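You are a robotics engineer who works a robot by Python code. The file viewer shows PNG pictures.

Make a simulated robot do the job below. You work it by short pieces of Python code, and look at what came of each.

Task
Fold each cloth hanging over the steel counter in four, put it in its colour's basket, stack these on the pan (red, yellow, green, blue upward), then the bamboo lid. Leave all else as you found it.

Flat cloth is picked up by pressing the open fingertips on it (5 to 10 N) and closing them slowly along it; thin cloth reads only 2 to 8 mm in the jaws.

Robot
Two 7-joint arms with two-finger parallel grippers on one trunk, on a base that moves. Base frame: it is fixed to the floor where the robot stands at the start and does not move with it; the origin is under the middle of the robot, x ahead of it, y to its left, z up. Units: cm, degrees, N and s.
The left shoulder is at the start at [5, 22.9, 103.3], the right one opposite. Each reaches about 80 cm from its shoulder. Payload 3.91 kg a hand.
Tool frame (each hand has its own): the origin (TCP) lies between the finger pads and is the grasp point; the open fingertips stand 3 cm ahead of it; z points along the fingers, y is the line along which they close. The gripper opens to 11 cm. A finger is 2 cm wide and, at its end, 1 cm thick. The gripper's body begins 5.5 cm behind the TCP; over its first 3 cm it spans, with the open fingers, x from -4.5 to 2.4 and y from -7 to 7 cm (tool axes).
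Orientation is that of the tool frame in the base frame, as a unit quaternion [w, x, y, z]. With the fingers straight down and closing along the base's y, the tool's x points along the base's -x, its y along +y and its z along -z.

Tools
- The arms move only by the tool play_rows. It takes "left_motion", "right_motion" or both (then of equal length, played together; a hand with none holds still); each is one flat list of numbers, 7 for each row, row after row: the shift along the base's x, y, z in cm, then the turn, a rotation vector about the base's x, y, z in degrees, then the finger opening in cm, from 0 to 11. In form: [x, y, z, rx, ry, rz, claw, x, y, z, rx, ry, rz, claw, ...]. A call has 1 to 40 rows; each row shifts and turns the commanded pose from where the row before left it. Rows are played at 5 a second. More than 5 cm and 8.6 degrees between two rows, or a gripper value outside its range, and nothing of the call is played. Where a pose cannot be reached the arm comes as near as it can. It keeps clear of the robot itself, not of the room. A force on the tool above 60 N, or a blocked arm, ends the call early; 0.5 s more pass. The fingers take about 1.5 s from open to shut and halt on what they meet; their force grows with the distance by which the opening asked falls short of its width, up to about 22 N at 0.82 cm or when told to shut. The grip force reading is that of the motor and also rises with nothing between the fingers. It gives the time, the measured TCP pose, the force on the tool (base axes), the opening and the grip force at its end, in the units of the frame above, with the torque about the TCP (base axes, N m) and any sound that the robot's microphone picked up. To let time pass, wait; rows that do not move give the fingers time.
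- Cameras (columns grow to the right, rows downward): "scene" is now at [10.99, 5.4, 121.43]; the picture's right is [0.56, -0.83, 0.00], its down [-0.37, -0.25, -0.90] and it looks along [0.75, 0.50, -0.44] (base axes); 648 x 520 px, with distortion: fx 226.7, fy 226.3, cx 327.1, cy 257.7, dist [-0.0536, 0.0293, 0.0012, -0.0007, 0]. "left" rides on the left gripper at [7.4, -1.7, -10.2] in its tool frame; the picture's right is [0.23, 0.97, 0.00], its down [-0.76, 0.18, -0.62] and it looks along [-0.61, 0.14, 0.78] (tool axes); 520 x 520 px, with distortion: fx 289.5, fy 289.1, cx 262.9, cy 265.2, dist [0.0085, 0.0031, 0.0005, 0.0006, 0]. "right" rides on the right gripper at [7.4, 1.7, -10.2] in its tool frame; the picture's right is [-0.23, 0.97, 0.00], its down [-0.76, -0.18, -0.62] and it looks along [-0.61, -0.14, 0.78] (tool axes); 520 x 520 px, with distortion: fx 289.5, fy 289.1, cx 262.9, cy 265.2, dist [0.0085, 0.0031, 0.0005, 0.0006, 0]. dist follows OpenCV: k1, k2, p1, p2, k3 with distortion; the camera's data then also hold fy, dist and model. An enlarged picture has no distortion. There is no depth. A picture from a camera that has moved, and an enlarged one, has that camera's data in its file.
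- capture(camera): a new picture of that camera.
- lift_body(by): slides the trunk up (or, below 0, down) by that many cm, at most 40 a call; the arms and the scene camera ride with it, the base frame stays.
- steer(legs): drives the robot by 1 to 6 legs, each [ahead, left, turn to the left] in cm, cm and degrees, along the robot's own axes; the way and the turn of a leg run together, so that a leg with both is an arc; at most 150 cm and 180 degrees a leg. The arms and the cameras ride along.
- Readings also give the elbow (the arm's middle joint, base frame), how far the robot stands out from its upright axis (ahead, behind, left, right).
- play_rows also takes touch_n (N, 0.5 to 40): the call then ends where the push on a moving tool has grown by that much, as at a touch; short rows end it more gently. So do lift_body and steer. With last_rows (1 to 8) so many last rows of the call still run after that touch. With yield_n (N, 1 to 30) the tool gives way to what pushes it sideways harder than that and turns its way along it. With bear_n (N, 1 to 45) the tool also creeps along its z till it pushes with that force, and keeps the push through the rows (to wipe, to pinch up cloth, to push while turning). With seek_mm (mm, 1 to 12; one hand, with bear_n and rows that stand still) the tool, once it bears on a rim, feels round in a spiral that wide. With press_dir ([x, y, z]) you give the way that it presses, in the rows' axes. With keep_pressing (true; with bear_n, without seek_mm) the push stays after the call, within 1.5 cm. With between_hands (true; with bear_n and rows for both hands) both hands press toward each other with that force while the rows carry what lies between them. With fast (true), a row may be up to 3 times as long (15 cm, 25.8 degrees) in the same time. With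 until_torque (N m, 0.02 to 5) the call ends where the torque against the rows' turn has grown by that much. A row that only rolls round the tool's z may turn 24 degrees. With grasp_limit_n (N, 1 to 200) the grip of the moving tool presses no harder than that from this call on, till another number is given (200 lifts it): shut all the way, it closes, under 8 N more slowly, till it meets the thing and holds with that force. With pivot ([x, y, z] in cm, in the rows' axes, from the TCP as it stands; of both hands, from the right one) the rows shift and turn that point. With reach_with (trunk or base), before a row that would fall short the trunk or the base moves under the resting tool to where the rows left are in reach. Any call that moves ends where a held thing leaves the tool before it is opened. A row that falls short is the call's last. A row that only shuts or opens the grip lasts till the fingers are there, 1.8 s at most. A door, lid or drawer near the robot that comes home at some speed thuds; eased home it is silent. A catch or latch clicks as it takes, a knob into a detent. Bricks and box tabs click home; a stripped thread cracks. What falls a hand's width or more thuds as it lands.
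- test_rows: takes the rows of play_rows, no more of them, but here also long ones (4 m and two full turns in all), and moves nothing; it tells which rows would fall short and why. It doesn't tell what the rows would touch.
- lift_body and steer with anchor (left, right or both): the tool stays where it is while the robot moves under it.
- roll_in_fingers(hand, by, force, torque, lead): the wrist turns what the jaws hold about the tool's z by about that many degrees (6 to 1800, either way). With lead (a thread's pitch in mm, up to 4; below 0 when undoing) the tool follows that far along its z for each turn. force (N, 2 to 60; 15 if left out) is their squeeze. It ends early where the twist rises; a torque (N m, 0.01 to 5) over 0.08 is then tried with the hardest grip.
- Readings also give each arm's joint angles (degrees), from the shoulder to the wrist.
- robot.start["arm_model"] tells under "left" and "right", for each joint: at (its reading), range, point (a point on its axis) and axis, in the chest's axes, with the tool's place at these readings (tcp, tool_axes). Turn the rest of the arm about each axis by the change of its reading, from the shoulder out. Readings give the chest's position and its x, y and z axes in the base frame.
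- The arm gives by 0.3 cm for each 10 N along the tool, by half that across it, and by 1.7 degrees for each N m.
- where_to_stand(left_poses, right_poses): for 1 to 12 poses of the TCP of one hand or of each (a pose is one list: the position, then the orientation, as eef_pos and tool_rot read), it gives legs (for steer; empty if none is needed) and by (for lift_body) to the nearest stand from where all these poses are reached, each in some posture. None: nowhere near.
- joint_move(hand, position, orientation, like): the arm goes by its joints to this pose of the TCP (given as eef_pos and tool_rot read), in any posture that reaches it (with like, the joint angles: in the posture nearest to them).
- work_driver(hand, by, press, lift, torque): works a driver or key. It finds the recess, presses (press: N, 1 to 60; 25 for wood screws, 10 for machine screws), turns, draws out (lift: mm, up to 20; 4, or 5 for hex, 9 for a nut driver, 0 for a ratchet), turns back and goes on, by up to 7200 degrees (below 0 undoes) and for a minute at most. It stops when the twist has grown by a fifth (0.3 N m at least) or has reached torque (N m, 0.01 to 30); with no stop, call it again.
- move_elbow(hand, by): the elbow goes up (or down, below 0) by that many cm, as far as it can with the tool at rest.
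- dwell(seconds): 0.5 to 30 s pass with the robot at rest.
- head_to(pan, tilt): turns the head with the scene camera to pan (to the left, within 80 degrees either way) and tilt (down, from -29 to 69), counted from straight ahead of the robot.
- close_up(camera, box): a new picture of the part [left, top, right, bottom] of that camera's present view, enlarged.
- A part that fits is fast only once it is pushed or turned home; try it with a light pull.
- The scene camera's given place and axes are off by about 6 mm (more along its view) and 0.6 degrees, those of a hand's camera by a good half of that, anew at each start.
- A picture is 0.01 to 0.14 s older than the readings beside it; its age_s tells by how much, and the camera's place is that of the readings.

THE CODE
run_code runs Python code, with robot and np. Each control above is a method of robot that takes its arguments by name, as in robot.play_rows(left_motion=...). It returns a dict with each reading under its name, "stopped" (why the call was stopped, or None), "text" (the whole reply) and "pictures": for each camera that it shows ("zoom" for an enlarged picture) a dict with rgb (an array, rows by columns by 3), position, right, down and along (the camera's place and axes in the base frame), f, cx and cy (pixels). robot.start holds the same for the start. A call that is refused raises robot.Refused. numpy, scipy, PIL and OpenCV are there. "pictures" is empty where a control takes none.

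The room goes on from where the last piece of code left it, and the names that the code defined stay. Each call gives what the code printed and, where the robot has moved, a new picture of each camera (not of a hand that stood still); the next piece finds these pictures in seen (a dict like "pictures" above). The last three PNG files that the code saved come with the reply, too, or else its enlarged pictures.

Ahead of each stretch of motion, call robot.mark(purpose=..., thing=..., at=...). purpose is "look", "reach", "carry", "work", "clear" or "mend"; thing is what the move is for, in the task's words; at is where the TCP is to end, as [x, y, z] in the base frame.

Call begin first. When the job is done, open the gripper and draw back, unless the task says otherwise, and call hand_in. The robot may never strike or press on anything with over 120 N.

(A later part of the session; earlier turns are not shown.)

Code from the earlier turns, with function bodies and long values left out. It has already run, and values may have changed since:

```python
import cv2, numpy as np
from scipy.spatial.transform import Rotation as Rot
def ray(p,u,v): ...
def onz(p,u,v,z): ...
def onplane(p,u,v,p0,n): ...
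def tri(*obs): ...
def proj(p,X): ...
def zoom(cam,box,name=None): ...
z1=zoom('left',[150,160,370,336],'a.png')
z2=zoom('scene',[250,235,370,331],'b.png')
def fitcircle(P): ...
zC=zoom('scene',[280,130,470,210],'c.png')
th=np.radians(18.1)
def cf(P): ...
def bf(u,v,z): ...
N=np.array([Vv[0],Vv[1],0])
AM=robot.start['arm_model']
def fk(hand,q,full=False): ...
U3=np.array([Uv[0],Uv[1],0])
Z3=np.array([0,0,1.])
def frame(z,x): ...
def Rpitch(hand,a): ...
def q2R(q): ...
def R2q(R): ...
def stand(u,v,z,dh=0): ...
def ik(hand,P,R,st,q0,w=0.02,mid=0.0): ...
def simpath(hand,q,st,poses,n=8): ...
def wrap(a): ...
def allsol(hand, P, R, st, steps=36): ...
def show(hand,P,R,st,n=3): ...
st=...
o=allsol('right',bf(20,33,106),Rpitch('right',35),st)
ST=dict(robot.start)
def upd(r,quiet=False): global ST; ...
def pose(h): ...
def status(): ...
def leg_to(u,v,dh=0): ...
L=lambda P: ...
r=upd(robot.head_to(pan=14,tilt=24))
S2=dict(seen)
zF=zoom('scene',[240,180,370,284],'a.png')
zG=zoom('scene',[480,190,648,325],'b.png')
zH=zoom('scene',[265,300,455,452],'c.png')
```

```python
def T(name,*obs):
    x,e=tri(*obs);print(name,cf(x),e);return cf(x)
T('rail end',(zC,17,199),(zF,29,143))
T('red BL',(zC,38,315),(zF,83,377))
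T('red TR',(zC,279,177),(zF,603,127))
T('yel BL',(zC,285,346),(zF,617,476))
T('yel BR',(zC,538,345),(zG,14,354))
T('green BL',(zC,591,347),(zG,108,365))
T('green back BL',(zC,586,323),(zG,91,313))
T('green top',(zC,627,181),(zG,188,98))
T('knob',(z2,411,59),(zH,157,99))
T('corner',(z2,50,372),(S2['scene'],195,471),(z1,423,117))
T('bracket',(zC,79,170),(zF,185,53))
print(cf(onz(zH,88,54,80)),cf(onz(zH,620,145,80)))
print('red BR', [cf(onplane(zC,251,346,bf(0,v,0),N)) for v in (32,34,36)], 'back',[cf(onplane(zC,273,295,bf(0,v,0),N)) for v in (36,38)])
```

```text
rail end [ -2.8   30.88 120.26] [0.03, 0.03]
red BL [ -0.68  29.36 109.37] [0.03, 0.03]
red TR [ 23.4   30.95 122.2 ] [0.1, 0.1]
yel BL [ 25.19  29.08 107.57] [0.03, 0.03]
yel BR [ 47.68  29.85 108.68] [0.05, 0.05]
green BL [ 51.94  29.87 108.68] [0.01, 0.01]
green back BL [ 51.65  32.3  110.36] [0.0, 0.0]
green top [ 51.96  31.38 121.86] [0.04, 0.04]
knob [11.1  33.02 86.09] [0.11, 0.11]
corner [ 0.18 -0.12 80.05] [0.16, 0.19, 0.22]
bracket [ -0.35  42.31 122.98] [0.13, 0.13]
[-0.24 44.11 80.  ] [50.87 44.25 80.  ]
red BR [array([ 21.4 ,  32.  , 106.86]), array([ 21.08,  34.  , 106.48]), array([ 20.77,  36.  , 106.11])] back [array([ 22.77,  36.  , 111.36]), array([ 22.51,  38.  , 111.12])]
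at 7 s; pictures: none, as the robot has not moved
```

```python
def curst():
    return np.array(ST['chest position'],float),np.array(ST['chest axes'],float).T
def tipP(u,v,z,R,back=0): return bf(u,v,z)-(3+back)*R[:,2]
def jsim(h,q1):
    st=curst();q0=np.array(ST[h+'_joint angles'])
    for s in np.linspace(0,1,9):
        P,Q,pts,_=fk(h,q0+(np.array(q1)-q0)*s,True);w=lambda p:cf(st[1]@p+st[0])
        print('  tip',w(P+3*Q[:,2]),'wrist',w(pts[5]),'elbow',w(pts[3]))
RL,RR=Rpitch('left',38),Rpitch('right',38)
PL=tipP(0.8,29.5,111.3,RL,7);PR=tipP(20.3,29.7,109.4,RR,7)
for h,P,R in(('left',PL,RL),('right',PR,RR)):
    print(h,cf(P))
    for x in allsol(h,P,R,curst()):
        if x[1][5]<0: print(round(x[0]),np.round(x[1]),np.round(x[2]))
```

```text
left [  0.8   21.62 105.14]
3 [ -1.   6.   9. 117. 161. -12. 120.] [  4. -21.  81.]
10 [  -2.   14.    4.  117. -154.  -13.   79.] [  0. -21.  82.]
27 [  -2.   23.   -1.  117. -125.  -18.   54.] [ -4. -21.  84.]
27 [  -2.   31.   -7.  117. -110.  -26.   43.] [ -8. -21.  86.]
27 [   0.   39.  -13.  117. -101.  -34.   39.] [-12. -20.  88.]
27 [  4.  47. -21. 117. -95. -43.  37.] [-15. -19.  91.]
27 [ 10.  55. -31. 117. -90. -52.  36.] [-17. -18.  94.]
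27 [ 19.  62. -45. 117. -85. -60.  37.] [-19. -16.  98.]
27 [ 35.  66. -65. 117. -80. -69.  38.] [-20. -14. 101.]
27 [ 57.  68. -90. 117. -76. -77.  40.] [-20. -11. 105.]
27 [  78.   66. -115.  117.  -71.  -86.   42.] [-20.  -9. 109.]
12 [  94.   62. -135.  117.  -66.  -94.   45.] [-19.  -6. 112.]
5 [  7. -18.  27. 117. 103. -33. 165.] [ 17. -17.  83.]
12 [  3. -10.  20. 117. 112. -25. 160.] [ 13. -18.  82.]
21 [  1.  -2.  15. 117. 129. -17. 148.] [  9. -20.  81.]
right [ 20.3   21.82 103.24]
2 [  82.  -10. -122.   83.  -37. -113.   22.] [ 46.   8. 107.]
6 [  76.   -7. -115.   83.  -46. -109.   16.] [ 48.   8. 104.]
11 [  70.   -5. -108.   83.  -55. -104.   12.] [ 49.   7. 101.]
17 [  64.   -3. -101.   83.  -63.  -98.    8.] [50.  6. 98.]
21 [ 57.  -2. -93.  83. -70. -92.   5.] [50.  4. 95.]
20 [ 51.  -3. -86.  83. -78. -85.   4.] [50.  2. 93.]
20 [ 44.  -3. -79.  83. -85. -79.   3.] [50.  0. 91.]
18 [ 38.  -5. -72.  83. -92. -72.   3.] [49. -2. 89.]
16 [  32.   -7.  -65.   83. -100.  -66.    3.] [48. -5. 87.]
12 [  26.  -11.  -58.   83. -109.  -59.    5.] [46. -7. 86.]
9 [  21.  -14.  -51.   83. -118.  -53.    8.] [ 44. -10.  85.]
4 [  16.  -19.  -45.   83. -128.  -47.   13.] [ 42. -13.  85.]
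at 7 s; pictures: none, as the robot has not moved
```

```python
RL,RR=Rpitch('left',35),Rpitch('right',35)
for dz in (4,8):
  st=curst();st=(st[0]+[0,0,dz],st[1])
  for back in (7,0):
    PL=tipP(0.8,29.5,111.3,RL,back);PR=tipP(20.3,29.7,109.4,RR,back)
    for h,P,R in(('left',PL,RL),('right',PR,RR)):
        print(dz,back,h,cf(P))
        for x in allsol(h,P,R,st):
            if x[1][5]<0 and x[2][2]>97 and x[0]>8: print('   ',round(x[0]),np.round(x[1]),np.round(x[2]))
print('left');jsim('left',[30,60,-55,112,-82,-70,40])
print('right');jsim('right',[52,-5,-88,75,-75,-90,10])
```

```text
4 7 left [  0.8   21.31 105.56]
    29 [  6.  54. -32. 115. -92. -52.  38.] [-17. -19.  98.]
    29 [ 16.  60. -46. 115. -87. -61.  38.] [-19. -16. 101.]
    29 [ 31.  65. -65. 115. -82. -70.  39.] [-20. -14. 104.]
    29 [ 51.  67. -89. 115. -77. -78.  41.] [-20. -12. 108.]
    29 [  72.   65. -113.  115.  -73.  -86.   43.] [-20.  -9. 111.]
    14 [  87.   61. -133.  115.  -67.  -94.   46.] [-19.  -6. 114.]
4 7 right [ 20.3   21.51 103.66]
    11 [  66.   -5. -109.   80.  -55. -104.   14.] [ 48.   6. 103.]
    17 [  60.   -4. -102.   80.  -63.  -98.   10.] [ 49.   5. 101.]
    20 [ 54.  -3. -94.  80. -71. -92.   8.] [50.  3. 98.]
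4 0 left [  0.8   27.04 109.58]
    35 [ 22.  52. -38. 109. -83. -48.  35.] [-16. -13.  99.]
    35 [ 32.  58. -52. 109. -79. -56.  36.] [-18. -12. 102.]
    35 [ 46.  62. -70. 109. -74. -64.  39.] [-19. -10. 106.]
    35 [ 64.  63. -92. 109. -70. -72.  41.] [-19.  -8. 109.]
    34 [  81.   62. -113.  109.  -65.  -79.   45.] [-19.  -6. 113.]
    17 [  94.   57. -130.  109.  -60.  -87.   49.] [-18.  -4. 116.]
4 0 right [ 20.3   27.24 107.68]
    11 [  83.  -10. -121.   74.  -31. -104.   27.] [ 46.   8. 112.]
    14 [  78.   -8. -114.   74.  -40. -101.   22.] [ 47.   8. 109.]
    17 [  72.   -6. -106.   74.  -48.  -96.   18.] [ 48.   7. 107.]
    19 [ 67.  -4. -99.  74. -57. -92.  14.] [ 49.   6. 104.]
    19 [ 61.  -4. -91.  74. -64. -86.  11.] [ 49.   5. 101.]
    19 [ 55.  -4. -83.  74. -72. -81.   9.] [49.  4. 99.]
8 7 left [  0.8   21.31 105.56]
    35 [  -0.   45.  -25.  109. -106.  -48.   46.] [-13. -21.  98.]
    35 [  6.  52. -36. 109. -99. -56.  44.] [-16. -19. 101.]
    35 [ 16.  58. -50. 109. -93. -64.  43.] [-18. -16. 103.]
    35 [ 29.  62. -68. 109. -87. -72.  43.] [-19. -14. 107.]
    34 [ 46.  64. -89. 109. -82. -81.  44.] [-19. -11. 110.]
    26 [  64.   62. -110.  109.  -76.  -89.   45.] [-19.  -8. 113.]
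    18 [  78.   58. -129.  109.  -70.  -97.   48.] [-18.  -5. 115.]
8 7 right [ 20.3   21.51 103.66]
    12 [  61.   -7. -110.   73.  -58. -103.   18.] [ 48.   5. 105.]
    17 [  55.   -5. -103.   73.  -66.  -98.   15.] [ 49.   3. 102.]
    19 [ 49.  -4. -95.  73. -75. -92.  13.] [ 49.   1. 100.]
    19 [ 43.  -4. -87.  73. -82. -86.  12.] [49. -1. 98.]
8 0 left [  0.8   27.04 109.58]
    40 [ 14.  44. -29. 104. -97. -42.  42.] [-13. -15.  98.]
    40 [ 20.  50. -40. 104. -91. -50.  41.] [-15. -14. 101.]
    40 [ 30.  56. -54. 104. -85. -58.  41.] [-17. -12. 105.]
    40 [ 43.  59. -71. 104. -80. -66.  43.] [-18. -10. 108.]
    40 [ 58.  61. -91. 104. -74. -74.  44.] [-18.  -8. 111.]
    33 [  73.   59. -110.  104.  -69.  -82.   47.] [-18.  -6. 115.]
    20 [  86.   55. -127.  104.  -63.  -89.   50.] [-17.  -4. 118.]
8 0 right [ 20.3   27.24 107.68]
    8 [  82.  -15. -130.   69.  -25. -107.   35.] [ 44.   7. 115.]
    11 [  77.  -12. -122.   69.  -34. -104.   30.] [ 45.   7. 113.]
    14 [  73.   -9. -115.   69.  -43. -100.   25.] [ 47.   7. 110.]
    16 [  67.   -7. -107.   69.  -52.  -96.   21.] [ 48.   6. 108.]
    17 [  62.   -6. -100.   69.  -61.  -91.   18.] [ 48.   5. 106.]
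    18 [ 56.  -5. -92.  69. -69. -86.  16.] [ 49.   4. 103.]
    18 [ 51.  -5. -84.  69. -77. -81.  14.] [ 49.   2. 101.]
    17 [ 45.  -6. -76.  69. -85. -75.  13.] [48.  0. 99.]
    15 [ 40.  -8. -69.  69. -93. -69.  13.] [47. -2. 97.]
left
  tip [-12.2   12.53 108.85] wrist [-12.26  12.67 130.85] elbow [-19.17 -16.29 126.63]
  tip [-23.12  12.72 104.99] wrist [-16.45  11.25 125.91] elbow [-21.01 -18.36 123.38]
  tip [-31.61  12.41 102.35] wrist [-18.97  10.1  120.21] elbow [-22.32 -19.77 119.66]
  tip [-36.73  13.06 100.84] wrist [-19.62   9.38 114.17] elbow [-23.06 -20.45 115.67]
  tip [-37.9   15.48 100.37] wrist [-18.36   9.13 108.24] elbow [-23.23 -20.35 111.59]
  tip [-34.7   19.48 100.88] wrist [-15.32   9.25 102.87] elbow [-22.81 -19.47 107.63]
  tip [-27.02  23.8  102.39] wrist [-10.76   9.52  98.42] elbow [-21.84 -17.87 103.98]
  tip [-15.4   26.47 104.78] wrist [-5.06  9.63 95.1 ] elbow [-20.33 -15.63 100.8 ]
  tip [ -1.32  25.5  107.59] wrist [ 1.28  9.26 92.97] elbow [-18.34 -12.9   98.25]
right
  tip [ 29.59  14.83 111.71] wrist [ 29.8   14.77 133.71] elbow [ 57.6    4.56 128.48]
  tip [ 20.09  17.14 107.64] wrist [ 28.43  17.09 128.  ] elbow [ 56.46   6.81 124.39]
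  tip [ 11.8   18.97 106.24] wrist [ 27.08  18.49 122.06] elbow [ 55.32   8.39 119.97]
  tip [  5.84  20.89 106.88] wrist [ 25.74  18.96 116.05] elbow [ 54.19   9.24 115.35]
  tip [  2.99  23.17 108.5 ] wrist [ 24.43  18.51 110.11] elbow [ 53.06   9.35 110.65]
  tip [  3.57  25.62 109.82] wrist [ 23.14  17.17 104.39] elbow [ 51.94   8.7  105.99]
  tip [  7.33  27.58 109.72] wrist [21.87 15.   99.03] elbow [ 50.84   7.31 101.49]
  tip [ 13.52  28.07 107.49] wrist [20.63 12.09 94.14] elbow [49.74  5.24 97.29]
  tip [ 20.96  26.05 103.05] wrist [19.41  8.52 89.84] elbow [48.65  2.52 93.48]
at 7 s; pictures: none, as the robot has not moved
```

```python
def pick(h,P,R,st,ez):
    o=[x for x in allsol(h,P,R,st,72) if x[1][5]<0 and x[0]>5]
    return min(o,key=lambda x:abs(x[2][2]-ez)-0.05*x[0])
save=ST['chest position'];ST['chest position']=list(np.array(save)+[0,0,7])
R1=Rpitch('right',10);P1=tipP(22,18,106,R1);s1=pick('right',P1,R1,curst(),106);print(s1);jsim('right',s1[1])
R2=Rpitch('left',20);P2=tipP(0.8,21,107,R2);s2=pick('left',P2,R2,curst(),108);print(s2);jsim('left',s2[1])
ST['chest position']=save
```

```text
(np.float64(5.107883235633011), array([  60.28,   -1.12, -100.66,  105.31,  -41.53, -109.89,   -2.73]), array([ 50.75,   5.01, 103.66]))
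  tip [ 29.59  14.83 118.71] wrist [ 29.8   14.77 140.71] elbow [ 57.6    4.56 135.48]
  tip [ 19.56  14.36 114.  ] wrist [ 28.15  15.64 134.21] elbow [ 56.72   6.59 131.84]
  tip [ 10.97  13.13 112.64] wrist [ 26.68  15.39 127.86] elbow [ 55.85   8.09 127.94]
  tip [  5.    12.6  113.78] wrist [ 25.41  14.08 121.86] elbow [ 54.99   9.03 123.85]
  tip [  2.42  13.62 115.8 ] wrist [ 24.34  11.82 116.38] elbow [ 54.13   9.39 119.67]
  tip [  3.39  16.03 116.88] wrist [ 23.46   8.75 111.57] elbow [ 53.27   9.15 115.48]
  tip [  7.55  18.69 115.64] wrist [ 22.78   5.03 107.55] elbow [ 52.42   8.33 111.35]
  tip [ 14.11  19.89 111.75] wrist [ 22.29   0.83 104.4 ] elbow [ 51.58   6.94 107.39]
  tip [ 21.99  18.   106.01] wrist [ 21.99  -3.67 102.18] elbow [ 50.75   5.   103.66]
(np.float64(16.8913551115496), array([ 15.49,  71.23, -52.86, 127.11, -70.2 , -62.94,  30.12]), array([-21.1 , -18.15, 108.58]))
  tip [-12.2   12.53 115.85] wrist [-12.26  12.67 137.85] elbow [-19.17 -16.29 133.63]
  tip [-21.61  12.74 111.21] wrist [-15.    11.64 132.17] elbow [-20.72 -17.85 130.94]
  tip [-28.76  12.78 108.07] wrist [-16.46  10.42 126.15] elbow [-21.91 -19.1  127.95]
  tip [-32.78  13.74 106.06] wrist [-16.48   9.08 120.1 ] elbow [-22.73 -19.96 124.74]
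  tip [-33.07  16.02 104.81] wrist [-15.08   7.65 114.32] elbow [-23.17 -20.43 121.41]
  tip [-29.36  19.17 104.13] wrist [-12.37   6.13 109.15] elbow [-23.21 -20.47 118.04]
  tip [-21.82  22.02 104.1 ] wrist [ -8.58   4.46 104.85] elbow [-22.87 -20.09 114.72]
  tip [-11.26  23.06 105.01] wrist [ -4.06   2.55 101.6 ] elbow [-22.16 -19.31 111.54]
  tip [  0.8   21.   107.01] wrist [ 0.8   0.33 99.48] elbow [-21.1  -18.15 108.59]
at 7 s; pictures: none, as the robot has not moved
```

```python
robot.mark(purpose='reach',thing='red cloth',at=L(tipP(20.3,29.7,109.4,RR)))
upd(robot.lift_body(by=7))
R1=Rpitch('right',8);P1=tipP(23.5,19.5,106,R1);s1=pick('right',P1,R1,curst(),106);print(s1)
upd(robot.joint_move(hand='right',position=L(P1),orientation=R2q(R1),like=L(s1[1])))
robot.mark(purpose='reach',thing='red cloth',at=L(tipP(0.8,29.5,111.3,RL)))
upd(robot.joint_move(hand='left',position=L(P2),orientation=R2q(R2),like=L(s2[1])))
status()
```

```text
(np.float64(5.9671314235106365), array([  62.89,    1.87, -100.36,  107.32,  -37.01, -109.03,   -0.87]), array([ 52.4 ,   5.8 , 104.85]))
Traceback (most recent call last):
  File "code16", line 7, in <module>
    upd(robot.joint_move(hand='left',position=L(P2),orientation=R2q(R2),like=L(s2[1])))
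        ~~~~~~~~~~~~~~~~^^^^^^^^^^^^^^^^^^^^^^^^^^^^^^^^^^^^^^^^^^^^^^^^^^^^^^^^^^^^^^
Refused: it found no way there; nothing moved
at 14 s; pictures: scene, right, left
```

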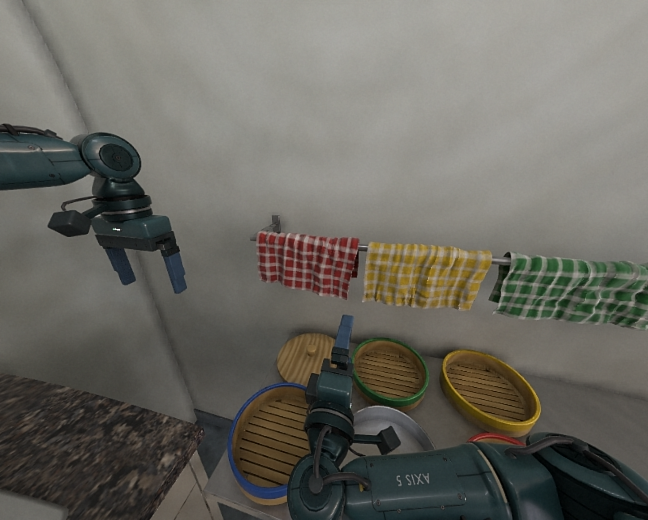

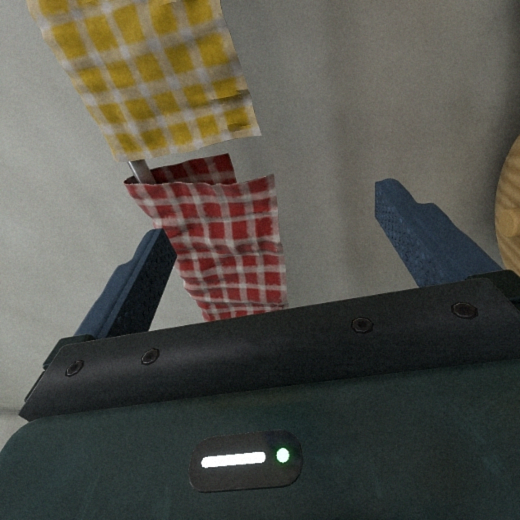

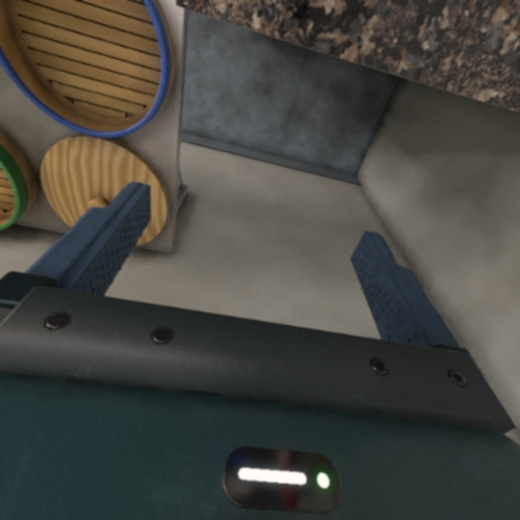

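```python
status()
S3=dict(seen)
CL={'left':11.,'right':11.}
def build(paths,step=3.5,astep=8.0,ns=None):
    # paths: {hand:[(P,R,claw),...]} same number of waypoints; returns {hand_motion: flat list}
    hs=list(paths);cur={h:(*pose(h),CL[h]) for h in hs};out={h:[] for h in hs}
    for i in range(len(paths[hs[0]])):
        n=1;seg={}
        for h in hs:
            P,R,c=cur[h];P1,R1,c1=paths[h][i]
            P1=P if P1 is None else np.array(P1,float);R1=R if R1 is None else R1;c1=c if c1 is None else c1
            rv=np.degrees(Rot.from_matrix(R1@R.T).as_rotvec());seg[h]=(P1-P,rv,c,c1);cur[h]=(P1,R1,c1)
            s=step[i] if isinstance(step,(list,tuple)) else step
            n=max(n,int(np.ceil(np.linalg.norm(P1-P)/s-1e-6)),int(np.ceil(np.linalg.norm(rv)/astep-1e-6)))
        if ns and ns[i]: n=max(n,ns[i])
        for h in hs:
            d,rv,c,c1=seg[h]
            for k in range(1,n+1): out[h]+=[*map(float,d/n),*map(float,rv/n),float(c+(c1-c)*k/n)]
    return {h+'_motion':out[h] for h in hs}
def test(paths,**k):
    m=build(paths,**k);r=robot.test_rows(**m);print(len(list(m.values())[0])//7,'rows:',r['text']);return r
def go(paths,step=3.5,astep=8.0,ns=None,**kw):
    m=build(paths,step,astep,ns);n=len(list(m.values())[0])//7
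    for a in range(0,n,40):
        r=upd(robot.play_rows(**{k:v[a*7:(a+40)*7] for k,v in m.items()},**kw))
        for k,v in m.items(): CL[k.split('_')[0]]=v[a*7:(a+40)*7][-1]
        if r.get('stopped'): break
    return r
PL=tipP(0.8,29.5,111.3,RL,6)
r=test({'left':[(PL,RL,3.8)]});print({k:v for k,v in r.items() if k not in('text',)})
r=test({'left':[(tipP(0,19,108,Rpitch('left',-30)),Rpitch('left',-30),7),(PL,RL,3.8)]})
```

```text
t 13.7 robot [ 30.77 -26.88 119.38] hd 0.7
left tcp [-12.16  12.55 118.87] tip [-12.15  12.54 115.87] w 11.0 gf 0.1 F [0.3, 0.2, 0.1] q [-16.4, 118.1, 28.0, 95.0, 118.1, -96.4, 17.4] el [-19.1  -16.26 133.71]
right tcp [ 23.48  16.59 105.56] tip [ 23.48  19.56 105.98] w 11.0 gf 0.0 F [-0.2, -0.3, 0.1] q [60.4, 2.2, -98.4, 107.0, -39.4, -107.4, -2.7] el [ 52.53   5.22 103.8 ]
18 rows: left hand would fall short: row 17, 18 (row 17: joint 1, 2, 6 at its end (1 is at the shoulder); short by 1.1 cm and 7.0 degrees; another posture of the arm reaches the last pose; with reach_with the robot looks for a place from which the rows are in reach)
{'stopped': None, 'left hand would fall short': 'row 17, 18 (row 17: joint 1, 2, 6 at its end (1 is at the shoulder); short by 1.1 cm and 7.0 degrees; another posture of the arm reaches the last pose; with reach_with the robot looks for a place from which the rows are in reach)', 'pictures': {}}
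23 rows: left hand would fall short: row 22, 23 (row 22: joint 1, 2 at its end (1 is at the shoulder); short by 0.6 cm and 5.0 degrees; another posture of the arm reaches the last pose; with reach_with the robot looks for a place from which the rows are in reach)
at 14 s; pictures: scene
```

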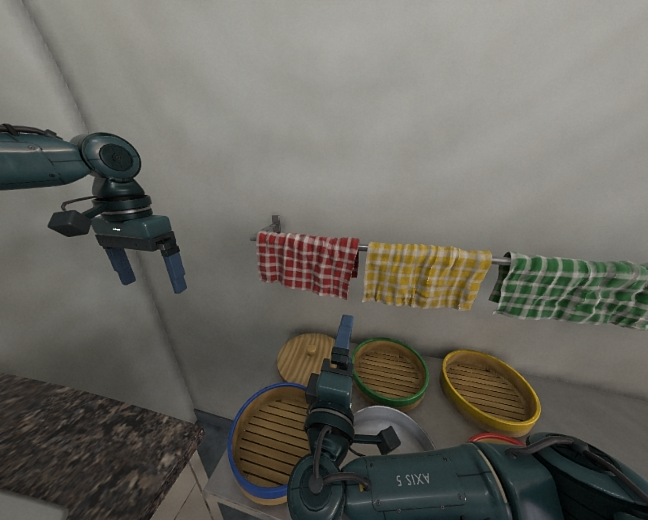

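```python
def jdev(h,q1):
    st=curst();q0=np.array(ST[h+'_joint angles']);A=fk(h,q0)[0];B=fk(h,q1)[0];dev=0;sink=0;mv=-99
    for s in np.linspace(0,1,15):
        P,Q=fk(h,q0+(np.array(q1)-q0)*s);t=np.clip((P-A)@(B-A)/((B-A)@(B-A)),0,1)
        dev=max(dev,np.linalg.norm(P-A-t*(B-A)));sink=max(sink,min(A[2],B[2])-P[2]);mv=max(mv,cf(st[1]@(P+3*Q[:,2])+st[0])[1])
    return round(dev,1),round(sink,1),round(mv,1)
res=[]
for a in(20,0,-20,-40):
    for tip in((0,21,107),(-3,21,107),(0,21,110)):
        R=Rpitch('left',a);P=tipP(*tip,R)
        for x in allsol('left',P,R,curst()):
            if x[1][5]<0 and x[0]>8 and 103<x[2][2]<125 and x[1][1]<85: res.append((jdev('left',x[1]),a,tip,np.round(x[1]),np.round(x[2])))
for a in(20,0,-20,-40):
    for r in sorted([r for r in res if r[1]==a],key=lambda r:r[0][0])[:4]:print(r)
```

```text
((np.float64(20.1), np.float64(3.0), np.float64(23.7)), 20, (0, 21, 110), array([ -4.,  67., -26., 131., -67., -52.,  24.]), array([-20., -21., 106.]))
((np.float64(20.5), np.float64(2.2), np.float64(23.2)), 20, (0, 21, 110), array([ 12.,  74., -45., 131., -65., -60.,  29.]), array([-22., -19., 110.]))
((np.float64(21.5), np.float64(0.6), np.float64(23.7)), 20, (-3, 21, 107), array([-17.,  59., -11., 125., -78., -42.,  33.]), array([-19., -25., 103.]))
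((np.float64(21.6), np.float64(0.3), np.float64(23.4)), 20, (-3, 21, 107), array([-11.,  68., -21., 125., -76., -51.,  35.]), array([-21., -23., 107.]))
((np.float64(15.6), np.float64(3.6), np.float64(23.0)), 0, (-3, 21, 107), array([-22.,  61.,   5., 136., -24., -37., -10.]), array([-19., -26., 105.]))
((np.float64(15.9), np.float64(2.4), np.float64(23.1)), 0, (-3, 21, 107), array([-24.,  71.,   2., 136., -31., -41.,   4.]), array([-21., -25., 109.]))
((np.float64(16.0), np.float64(1.3), np.float64(23.2)), 0, (-3, 21, 107), array([-24.,  80.,  -2., 136., -36., -47.,  15.]), array([-23., -23., 113.]))
((np.float64(8.8), np.float64(1.3), np.float64(21.0)), -40, (-3, 21, 107), array([ 24.,  76., -14., 132.,  52., -70., -43.]), array([-22., -17., 113.]))
((np.float64(9.1), np.float64(1.9), np.float64(21.0)), -40, (-3, 21, 107), array([ 19.,  68.,  -5., 132.,  50., -77., -49.]), array([-21., -17., 109.]))
((np.float64(9.1), np.float64(2.9), np.float64(21.0)), -40, (0, 21, 110), array([ 47.,  73., -31., 133.,  54., -78., -39.]), array([-22., -14., 114.]))
((np.float64(9.5), np.float64(3.5), np.float64(21.0)), -40, (0, 21, 110), array([ 36.,  65., -17., 133.,  51., -86., -45.]), array([-20., -13., 109.]))
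at 14 s; pictures: none, as the robot has not moved
```

```python
for a,tip in((14,(-0.5,22,109)),(0,(-3,21,107))):
    R2=Rpitch('left',a);P2=tipP(*tip,R2);s2=pick('left',P2,R2,curst(),110);print(s2,jdev('left',s2[1]))
    try:
        upd(robot.joint_move(hand='left',position=L(P2),orientation=R2q(R2),like=L(s2[1])));break
    except robot.Refused as e: print(e)
status()
```

```text
(np.float64(12.812315132169033), array([ 11.02,  75.61, -41.46, 131.19, -56.85, -56.38,  24.82]), array([-21.92, -19.19, 110.84])) (np.float64(19.8), np.float64(1.9), np.float64(23.7))
it found no way there; nothing moved
(np.float64(8.341725674738882), array([-23.65,  70.54,   2.02, 135.66, -31.26, -41.31,   3.53]), array([-21.42, -24.66, 109.18])) (np.float64(15.9), np.float64(2.4), np.float64(23.1))
t 17.8 robot [ 30.77 -26.88 119.43] hd 0.7
left tcp [ -3.01  18.03 106.98] tip [ -3.01  21.03 106.98] w 11.0 gf 0.0 F [-1.0, 0.3, -0.7] q [-23.6, 71.3, 1.5, 135.6, -31.7, -41.8, 4.3] el [-21.56 -24.5  109.6 ]
right tcp [ 23.45  16.58 105.61] tip [ 23.46  19.55 106.03] w 11.0 gf 0.0 F [-0.3, -0.2, -0.2] q [60.4, 2.2, -98.4, 107.0, -39.5, -107.4, -2.7] el [ 52.53   5.22 103.8 ]
at 18 s; pictures: scene, left
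```

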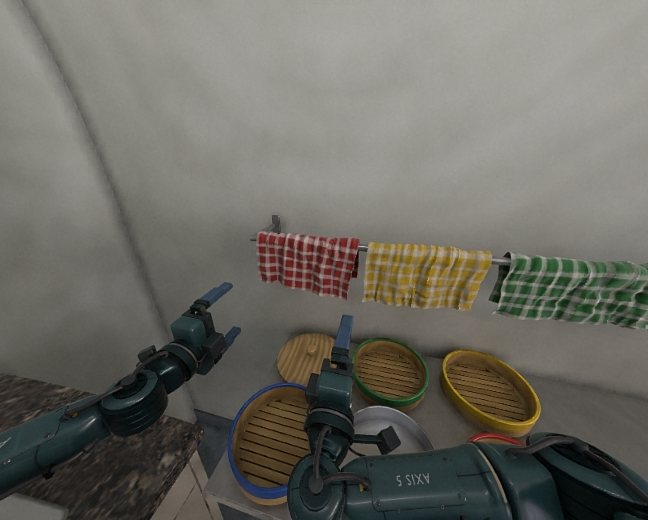

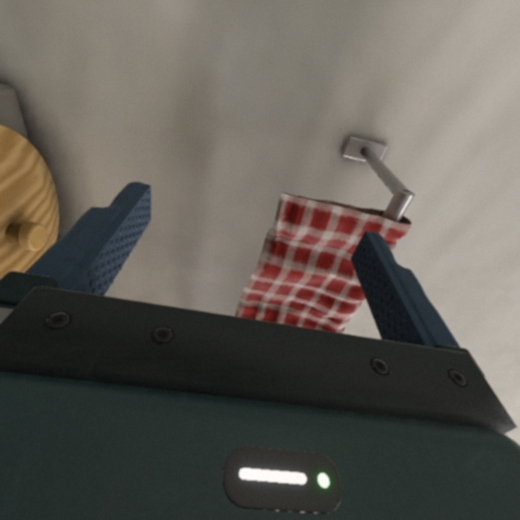

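```python
zl=zoom('left',[230,160,420,350],'a.png')
zr=zoom('right',[110,110,320,320],'b.png')
zs=zoom('scene',[245,210,375,314],'c.png')
```

```text
at 18 s; pictures: a.png, b.png, c.png
```

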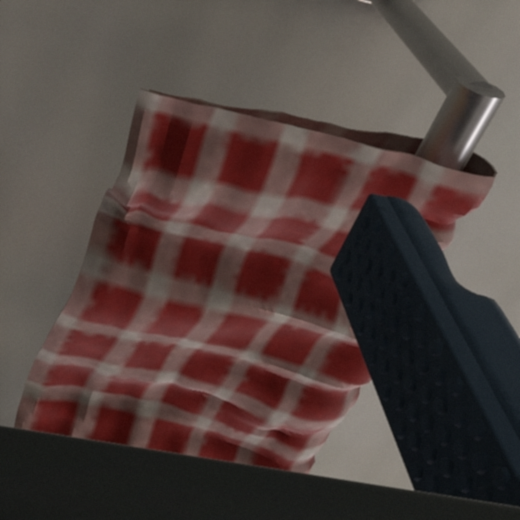

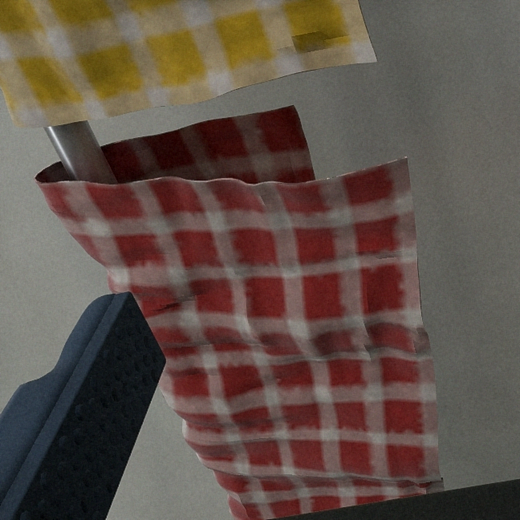

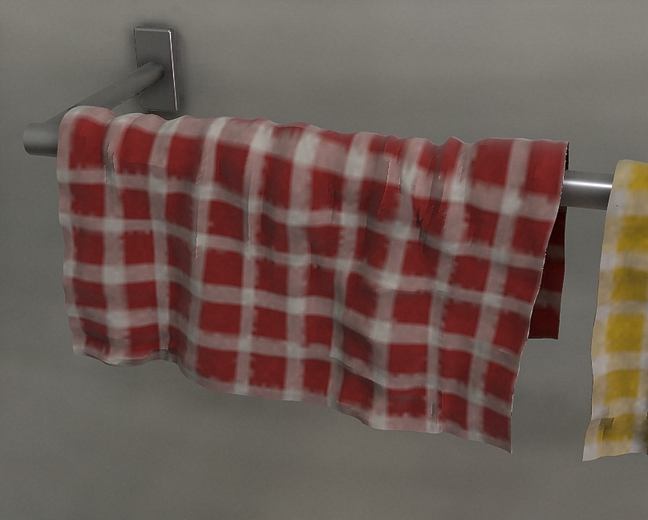

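```python
T('red BL',(zl,140,90),(zs,74,351))
T('red BR',(zr,409,157),(zs,511,453))
T('red BR back',(zr,293,105),(zs,558,339))
T('yel BL',(zr,375,62),(zs,582,461))
T('red top R',(zr,36,178),(zs,568,142))
T('rail end',(zl,481,90),(zs,25,139))
print('back flap L edge',[cf(onplane(zl,u,v,bf(-0.7,0,0),U3)) for u,v in [(140,90),(200,103),(300,117),(420,140),(495,172)]])
# fingertip check in hand cameras
for h,p in(('left',robot.capture(camera='left')['pictures']['left']),('right',robot.capture(camera='right')['pictures']['right'])):
    P,R=pose(h)
    print(h,[proj(p,P+R@[x,y,3])[0] for y in(-5.5,5.5) for x in(1,-1)])
```

```text
red BL [ -0.96  29.96 109.02] [0.2, 0.2]
red BR [ 21.79  30.15 106.79] [0.06, 0.06]
red BR back [ 23.28  33.55 111.35] [0.0, 0.0]
yel BL [ 25.13  29.78 107.15] [0.0, 0.0]
red top R [ 23.19  31.78 121.99] [0.19, 0.19]
rail end [ -2.83  31.36 119.86] [0.29, 0.29]
back flap L edge [array([ -0.7 ,  30.25, 108.91]), array([ -0.7 ,  30.26, 110.8 ]), array([ -0.7 ,  30.85, 114.19]), array([ -0.7 ,  31.12, 118.44]), array([ -0.7 ,  29.9 , 120.62])]
left [array([156.5 , 178.54]), array([156.4 , 215.33]), array([371.69, 224.36]), array([355.61, 254.28])]
right [array([156.07, 228.23]), array([172.02, 257.74]), array([371.17, 182.41]), array([371.15, 218.81])]
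at 18 s; pictures: none, as the robot has not moved
```

```python
def hemposes(A,B,a=36,inset=1.5,depth=2.0):
    A=bf(*A);B=bf(*B);e=(B-A)/np.linalg.norm(B-A);up=Z3-e*(e@Z3);up/=np.linalg.norm(up);fw=np.cross(up,e)
    z=np.cos(np.radians(a))*fw+np.sin(np.radians(a))*up
    RL=frame(z,-e);RR=frame(z,e)
    return A+inset*e+depth*up-3*z,RL,B-inset*e+depth*up-3*z,RR
PL,RL,PR,RR=hemposes((-0.9,30.0,109.0),(21.8,30.1,106.8))
print(cf(PL),cf(PR),cf(PL+3*RL[:,2]))
path={'left':[(PL-4*RL[:,2],RL,4.0)],'right':[(PR-4*RR[:,2],RR,4.0)]}
r=test(path)
if 'short' not in r['text']:
    robot.mark(purpose='reach',thing='red cloth',at=L(PL))
    go(path,ns=[7]);status()
```

```text
[  0.63  27.58 109.09] [ 20.34  27.67 107.18] [  0.79  30.01 110.85]
5 rows: every row is in reach
STOPPED: stopped in row 6 (left hand): the arm was blocked (forearm on something outside); the commanded pose is now the measured one
t 20.1 robot [ 30.77 -26.88 119.32] hd 0.7
left tcp [ -1.22  21.6  106.9 ] tip [ -1.14  24.42 107.91] w 4.99 gf 0.0 F [-0.6, -0.1, -0.7] q [-7.8, 48.2, -10.2, 121.5, -73.4, -29.4, 18.1] el [-15.04 -23.17  98.3 ]
right tcp [ 21.66  20.89 105.21] tip [ 21.73  23.65 106.4 ] w 5.0 gf 0.0 F [0.0, -0.2, -0.1] q [56.2, -0.6, -96.9, 89.0, -56.7, -97.4, 6.4] el [ 51.06   3.94 101.89]
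at 20 s; pictures: scene, right, left
```

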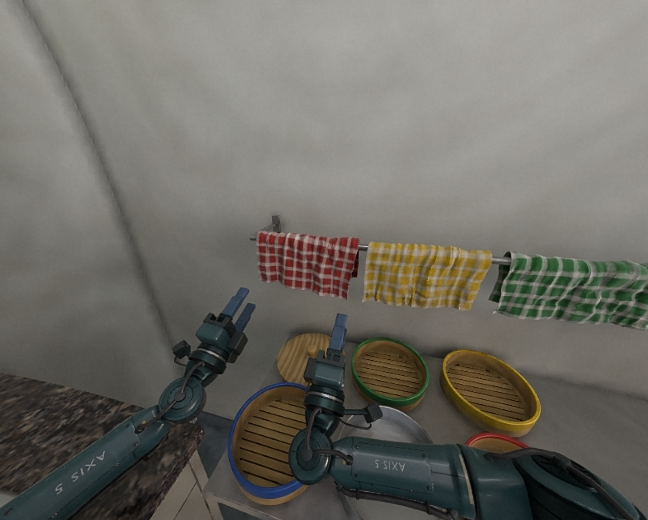

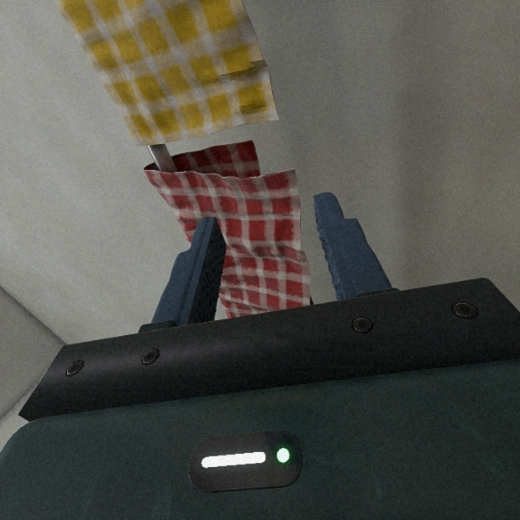

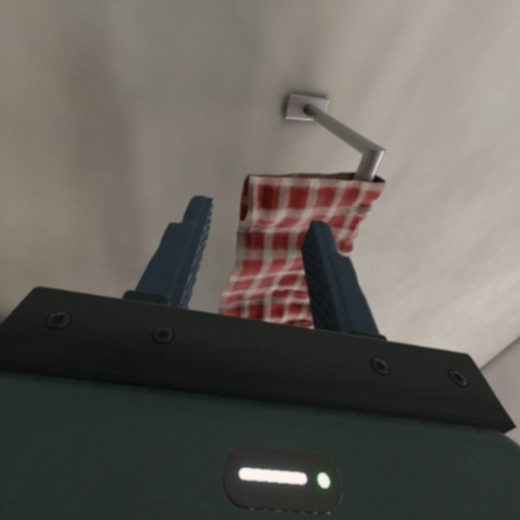

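```python
def simq(hand,q,st,poses,n=10,mid=0.0,verbose=True):
    q=np.array(q,float);p,Q=fk(hand,q);P=st[1]@p+st[0];R=st[1]@Q;tr=[]
    for P1,R1 in poses:
        rv=Rot.from_matrix(R1@R.T).as_rotvec();worst=0;mz=999
        for k in range(1,n+1):
            q,e,er,el=ik(hand,P+(P1-P)*k/n,Rot.from_rotvec(rv*k/n).as_matrix()@R,st,q,mid=mid);worst=max(worst,e,er/3);mz=min(mz,el[2])
        if verbose: print(' ',hand,np.round(q),round(worst,2),'elbow',el,'min z',round(mz,1))
        P,R=P1,R1
    return q
for mid in(0,0.1,0.2,0.4):
    simq('left',[-23.6,71.3,1.5,135.6,-31.7,-41.8,4.3],curst(),[pose('left')],mid=mid)
    simq('right',[60.4,2.2,-98.4,107.0,-39.5,-107.4,-2.7],curst(),[pose('right')],mid=mid)
for ez in(106,110,114,118):
    s=pick('left',*pose('left'),curst(),ez);print(ez,np.round(s[1]))
    simq('left',s[1],curst(),[(PL-4*RL[:,2],RL),(PL,RL)],mid=0.2)
simq('right',ST['right_joint angles'],curst(),[(PR-4*RR[:,2],RR),(PR,RR)],mid=0.2)
```

```text
left [ -8.  46.  -9. 121. -73. -28.  17.] 0.0 elbow [-14.37 -23.41  97.59] min z 97.6
  right [  62.   -2. -103.   89.  -50. -102.   10.] 0.0 elbow [ 50.5    5.35 104.29] min z 103.8
  left [ -8.  46.  -9. 121. -73. -28.  17.] 0.0 elbow [-14.37 -23.41  97.59] min z 97.6
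  right [  61.   -1. -102.   89.  -51. -101.    9.] 0.0 elbow [ 50.6    5.14 103.9 ] min z 103.8
  left [ -8.  46.  -9. 121. -73. -28.  17.] 0.0 elbow [-14.39 -23.4   97.61] min z 97.6
  right [ 58.  -1. -99.  89. -54. -99.   8.] 0.0 elbow [ 50.84   4.51 102.82] min z 102.8
  left [ -8.  47.  -9. 121. -73. -28.  17.] 0.0 elbow [-14.47 -23.37  97.69] min z 97.7
  right [ 50.  -0. -91.  89. -63. -92.   3.] 0.0 elbow [51.22  2.15 99.52] min z 99.5
106 [  5.  66. -33. 121. -71. -48.  28.]
  left [ 14.  54. -39. 106. -98. -53.  42.] 0.0 elbow [-16.44 -16.04 100.85] min z 100.8
  left [ 21.  51. -39. 103. -95. -47.  41.] 0.0 elbow [-15.51 -13.65 100.59] min z 100.6
110 [ 22.  72. -54. 121. -68. -57.  32.]
  left [ 26.  59. -56. 106. -91. -62.  42.] 0.0 elbow [-18.14 -13.84 104.34] min z 104.3
  left [ 31.  57. -54. 103. -88. -56.  41.] 0.0 elbow [-17.3  -11.87 104.13] min z 104.1
114 [ 51.  75. -87. 121. -66. -65.  36.]
  left [ 50.  63. -86. 106. -82. -74.  42.] 0.0 elbow [-19.15 -10.33 109.3 ] min z 109.3
  left [ 53.  61. -83. 103. -79. -69.  42.] 0.0 elbow [-18.51  -8.88 109.4 ] min z 109.3
118 [  93.   70. -135.  121.  -61.  -77.   42.]
  left [  80.   59. -125.  106.  -71.  -89.   46.] 0.0 elbow [-18.15  -5.49 115.3 ] min z 115.3
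  left [  80.   59. -118.  103.  -69.  -82.   46.] 0.0 elbow [-17.88  -5.1  115.24] min z 115.2
  right [ 55.  -7. -96.  68. -68. -94.  20.] 0.0 elbow [ 47.53   3.13 101.61] min z 101.6
  right [ 57.  -7. -91.  65. -69. -88.  21.] 0.0 elbow [ 47.43   3.73 102.52] min z 101.7
at 20 s; pictures: none, as the robot has not moved
```

```python
robot.mark(purpose='mend',thing='left elbow clear of the cabinet',at=L(pose('left')[0]))
upd(robot.move_elbow(hand='left',by=16));status()
CL.update(left=5.0,right=5.0)
PL,RL,PR,RR=hemposes((-0.9,30.0,109.0),(21.8,30.1,106.8),a=33)
path={'left':[(PL-2.5*RL[:,2],RL,4.0)],'right':[(PR-2.5*RR[:,2],RR,4.0)]}
def pre(path,mid=0.25):
    for h in path: simq(h,ST[h+'_joint angles'],curst(),[(pose(h)[0] if p is None else p,pose(h)[1] if r is None else r) for p,r,c in path[h]],mid=mid)
pre(path)
if ST['left_elbow'][2]>111:
    robot.mark(purpose='reach',thing='red cloth',at=L(PL))
    go(path,ns=[4]);status()
    zl=zoom('left',[170,130,370,330],'a.png');zr=zoom('right',[170,130,370,330],'b.png')
```

```text
t 22.6 robot [ 30.77 -26.88 119.25] hd 0.7
left tcp [ -1.19  21.58 106.91] tip [ -1.1   24.4  107.91] w 4.99 gf 0.0 F [-0.7, -0.5, -0.8] q [58.4, 75.5, -94.8, 121.7, -64.7, -66.1, 36.4] el [-21.8  -14.23 114.02]
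right tcp [ 21.66  20.88 105.18] tip [ 21.73  23.64 106.37] w 5.0 gf 0.1 F [-0.1, -0.3, 0.1] q [56.2, -0.6, -96.9, 89.1, -56.7, -97.4, 6.3] el [ 51.05   3.94 101.81]
  left [ 57.  64. -92. 108. -76. -72.  41.] 0.0 elbow [-19.41  -9.66 110.89] min z 110.9
  right [ 55.  -6. -93.  71. -67. -91.  18.] 0.0 elbow [ 48.11   3.43 101.74] min z 101.6
t 23.9 robot [ 30.77 -26.88 119.26] hd 0.7
left tcp [  0.48  25.35 107.89] tip [  0.63  27.86 109.52] w 3.98 gf 0.1 F [-0.7, 0.2, -0.7] q [57.7, 64.5, -92.7, 107.9, -75.9, -72.4, 40.7] el [-19.41  -9.53 111.11]
right tcp [ 20.18  25.5  105.98] tip [ 20.33  28.01 107.62] w 3.9 gf 0.1 F [0.3, -0.4, 0.0] q [58.1, -6.4, -96.5, 70.7, -62.8, -93.1, 18.9] el [ 47.95   4.08 102.9 ]
at 24 s; pictures: scene, right, left, a.png, b.png
```

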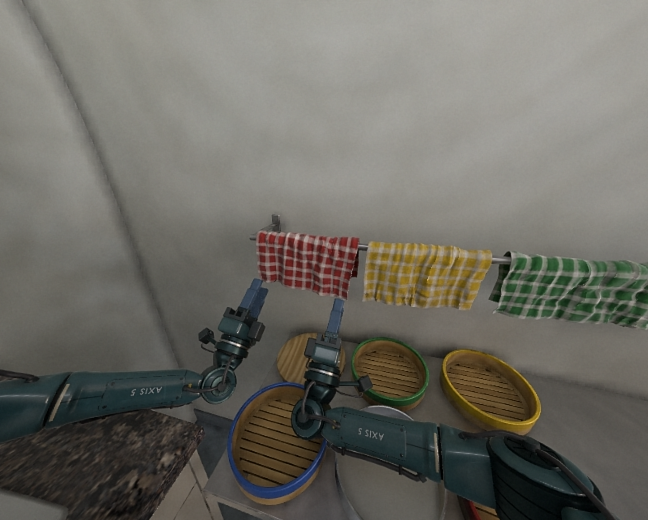

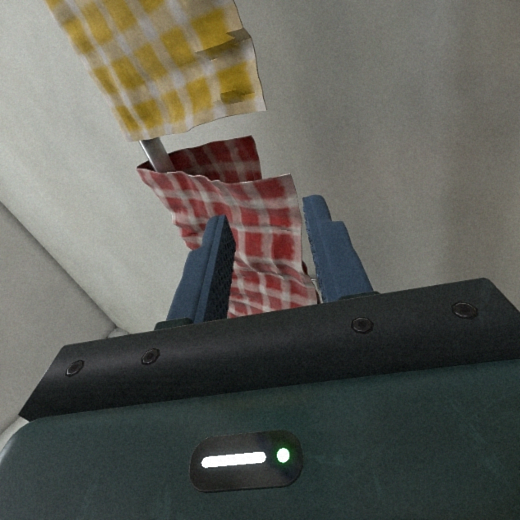

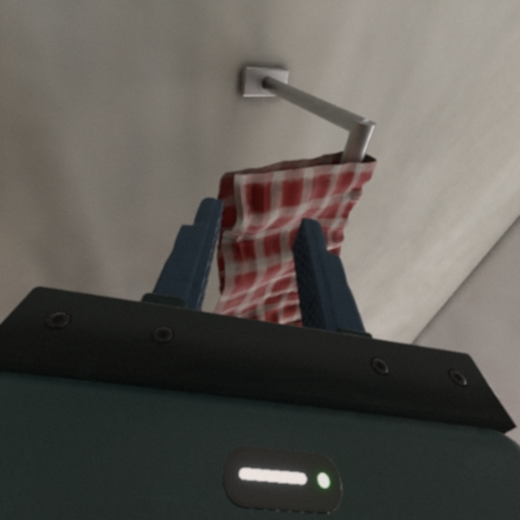

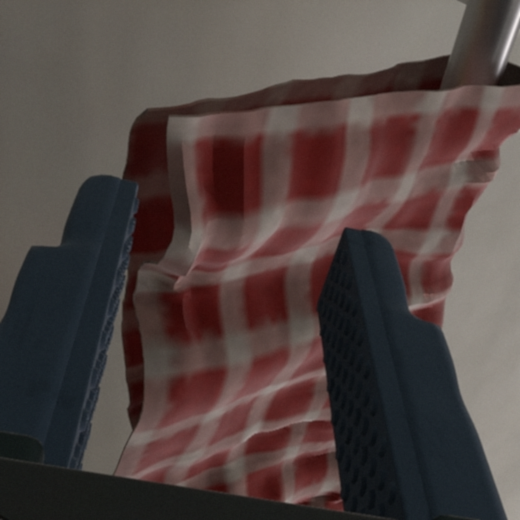

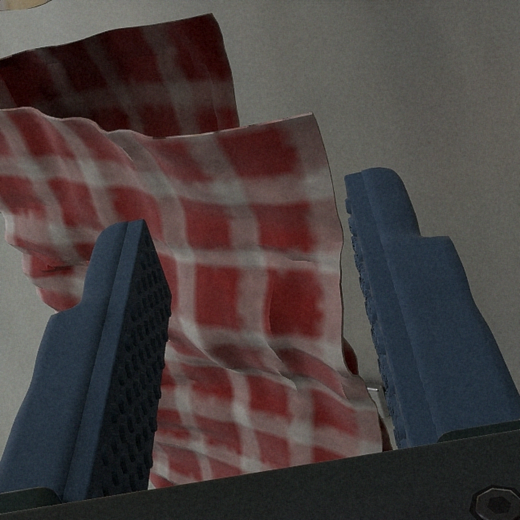

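```python
for h,p in(('left',zl),('right',zr)):
    P,R=pose(h);w=ST[h+'_gripper_width']/2
    print(h,p['f'],[proj(p,P+R@[x,y,3])[0] for y in(-w,w) for x in(1,-1)])
zs=zoom('scene',[235,220,375,332],'c.png')
```

```text
left 752.6 [array([156.03, 163.99]), array([140.6 , 253.59]), array([357.96, 207.21]), array([327.66, 290.34])]
right 752.6 [array([132.33, 219.24]), array([162.25, 301.1 ]), array([329.67, 177.07]), array([345.07, 265.21])]
at 24 s; pictures: c.png
```

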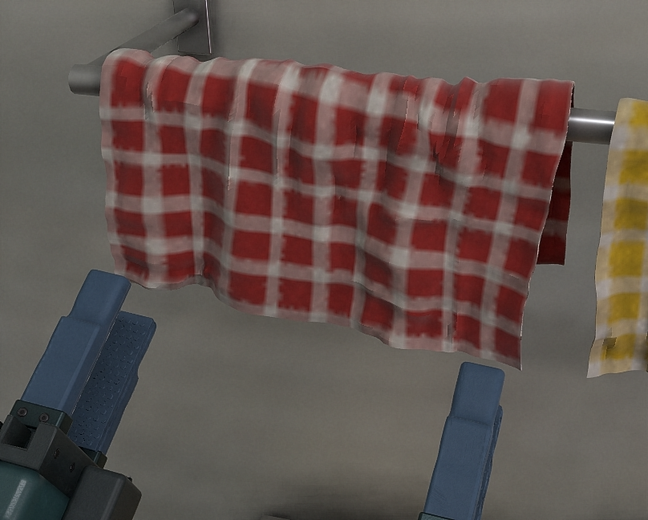

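```python
OFF={'left':np.array([-14,15])/752.6,'right':np.array([11.5,0])/752.6}
def fix(p,cam):
    if cam not in OFF or p.get('fixed'): return p
    q=dict(p);o=OFF[cam];q['fixed']=True
    q['cx']=p['cx']+0.5*o[0]*p['f'];q['cy']=p['cy']+0.5*o[1]*p['f']
    q['position']=np.array(p['position'])-0.5*14.5*(o[0]*np.array(p['right'])+o[1]*np.array(p['down']))
    return q
_z=zoom
def zoom(cam,box,name=None): return fix(_z(cam,box,name),cam)
def cap(cam): return fix(robot.capture(camera=cam)['pictures'][cam],cam)
zl=fix(zl,'left');zr=fix(zr,'right')
for h,s in(('left',1),('right',-1)):
    P,R=pose(h);print(h,proj(zs,P+R@[0,s*2.4,3]))
def tl(h,X):
    P,R=pose(h);return R.T@(bf(*X)-P)
a=T('BL',(zl,168,116),(zs,116,274));print(tl('left',a))
print('back L',[cf(onplane(zl,140,110,bf(u,0,0),U3)) for u in(-1,0,1)])
b=T('BR',(zr,313,114),(zs,521,370));print(tl('right',b))
b=T('BR back',(zr,212,14),(zs,564,265));print(tl('right',b))
```

```text
left [[108.92 272.72]]
right [[485.59 357.04]]
BL [ -1.12  30.17 109.16] [0.04, 0.04]
[ 1.7  -1.7   4.66]
back L [array([ -1.  ,  30.75, 108.81]), array([  0.  ,  32.74, 109.9 ]), array([  1.  ,  34.74, 110.99])]
BR [ 21.87  30.11 106.85] [0.13, 0.13]
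[1.62 1.65 4.41]
BR back [ 23.32  33.51 111.36] [0.06, 0.06]
[ 2.66 -0.36  9.79]
at 24 s; pictures: none, as the robot has not moved
```

```python
PL,RL,PR,RR=hemposes((-1.1,30.15,109.1),(21.9,30.1,106.85),a=33)
robot.mark(purpose='reach',thing='red cloth',at=L(PL))
go({'left':[(PL,RL,4.2)],'right':[(PR,RR,4.2)]},ns=[3])
go({'left':[(None,None,0)],'right':[(None,None,0)]},ns=[4])
status()
zl=zoom('left',[170,130,370,330],'a.png');zr=zoom('right',[170,130,370,330],'b.png')
```

```text
t 27.0 robot [ 30.77 -26.88 119.26] hd 0.7
left tcp [  0.44  27.62 109.27] tip [  0.61  30.13 110.9 ] w 0.79 gf 19.2 F [-0.7, 0.1, -0.6] q [59.8, 63.0, -90.9, 105.1, -74.3, -68.6, 41.5] el [-19.03  -8.61 111.19]
right tcp [ 20.5   27.52 107.35] tip [ 20.67  30.05 108.95] w 0.0 gf 16.5 F [0.1, -0.1, -0.2] q [59.7, -6.4, -94.2, 69.1, -61.2, -90.6, 19.2] el [ 47.92   4.66 103.71]
at 27 s; pictures: scene, right, left, a.png, b.png
```

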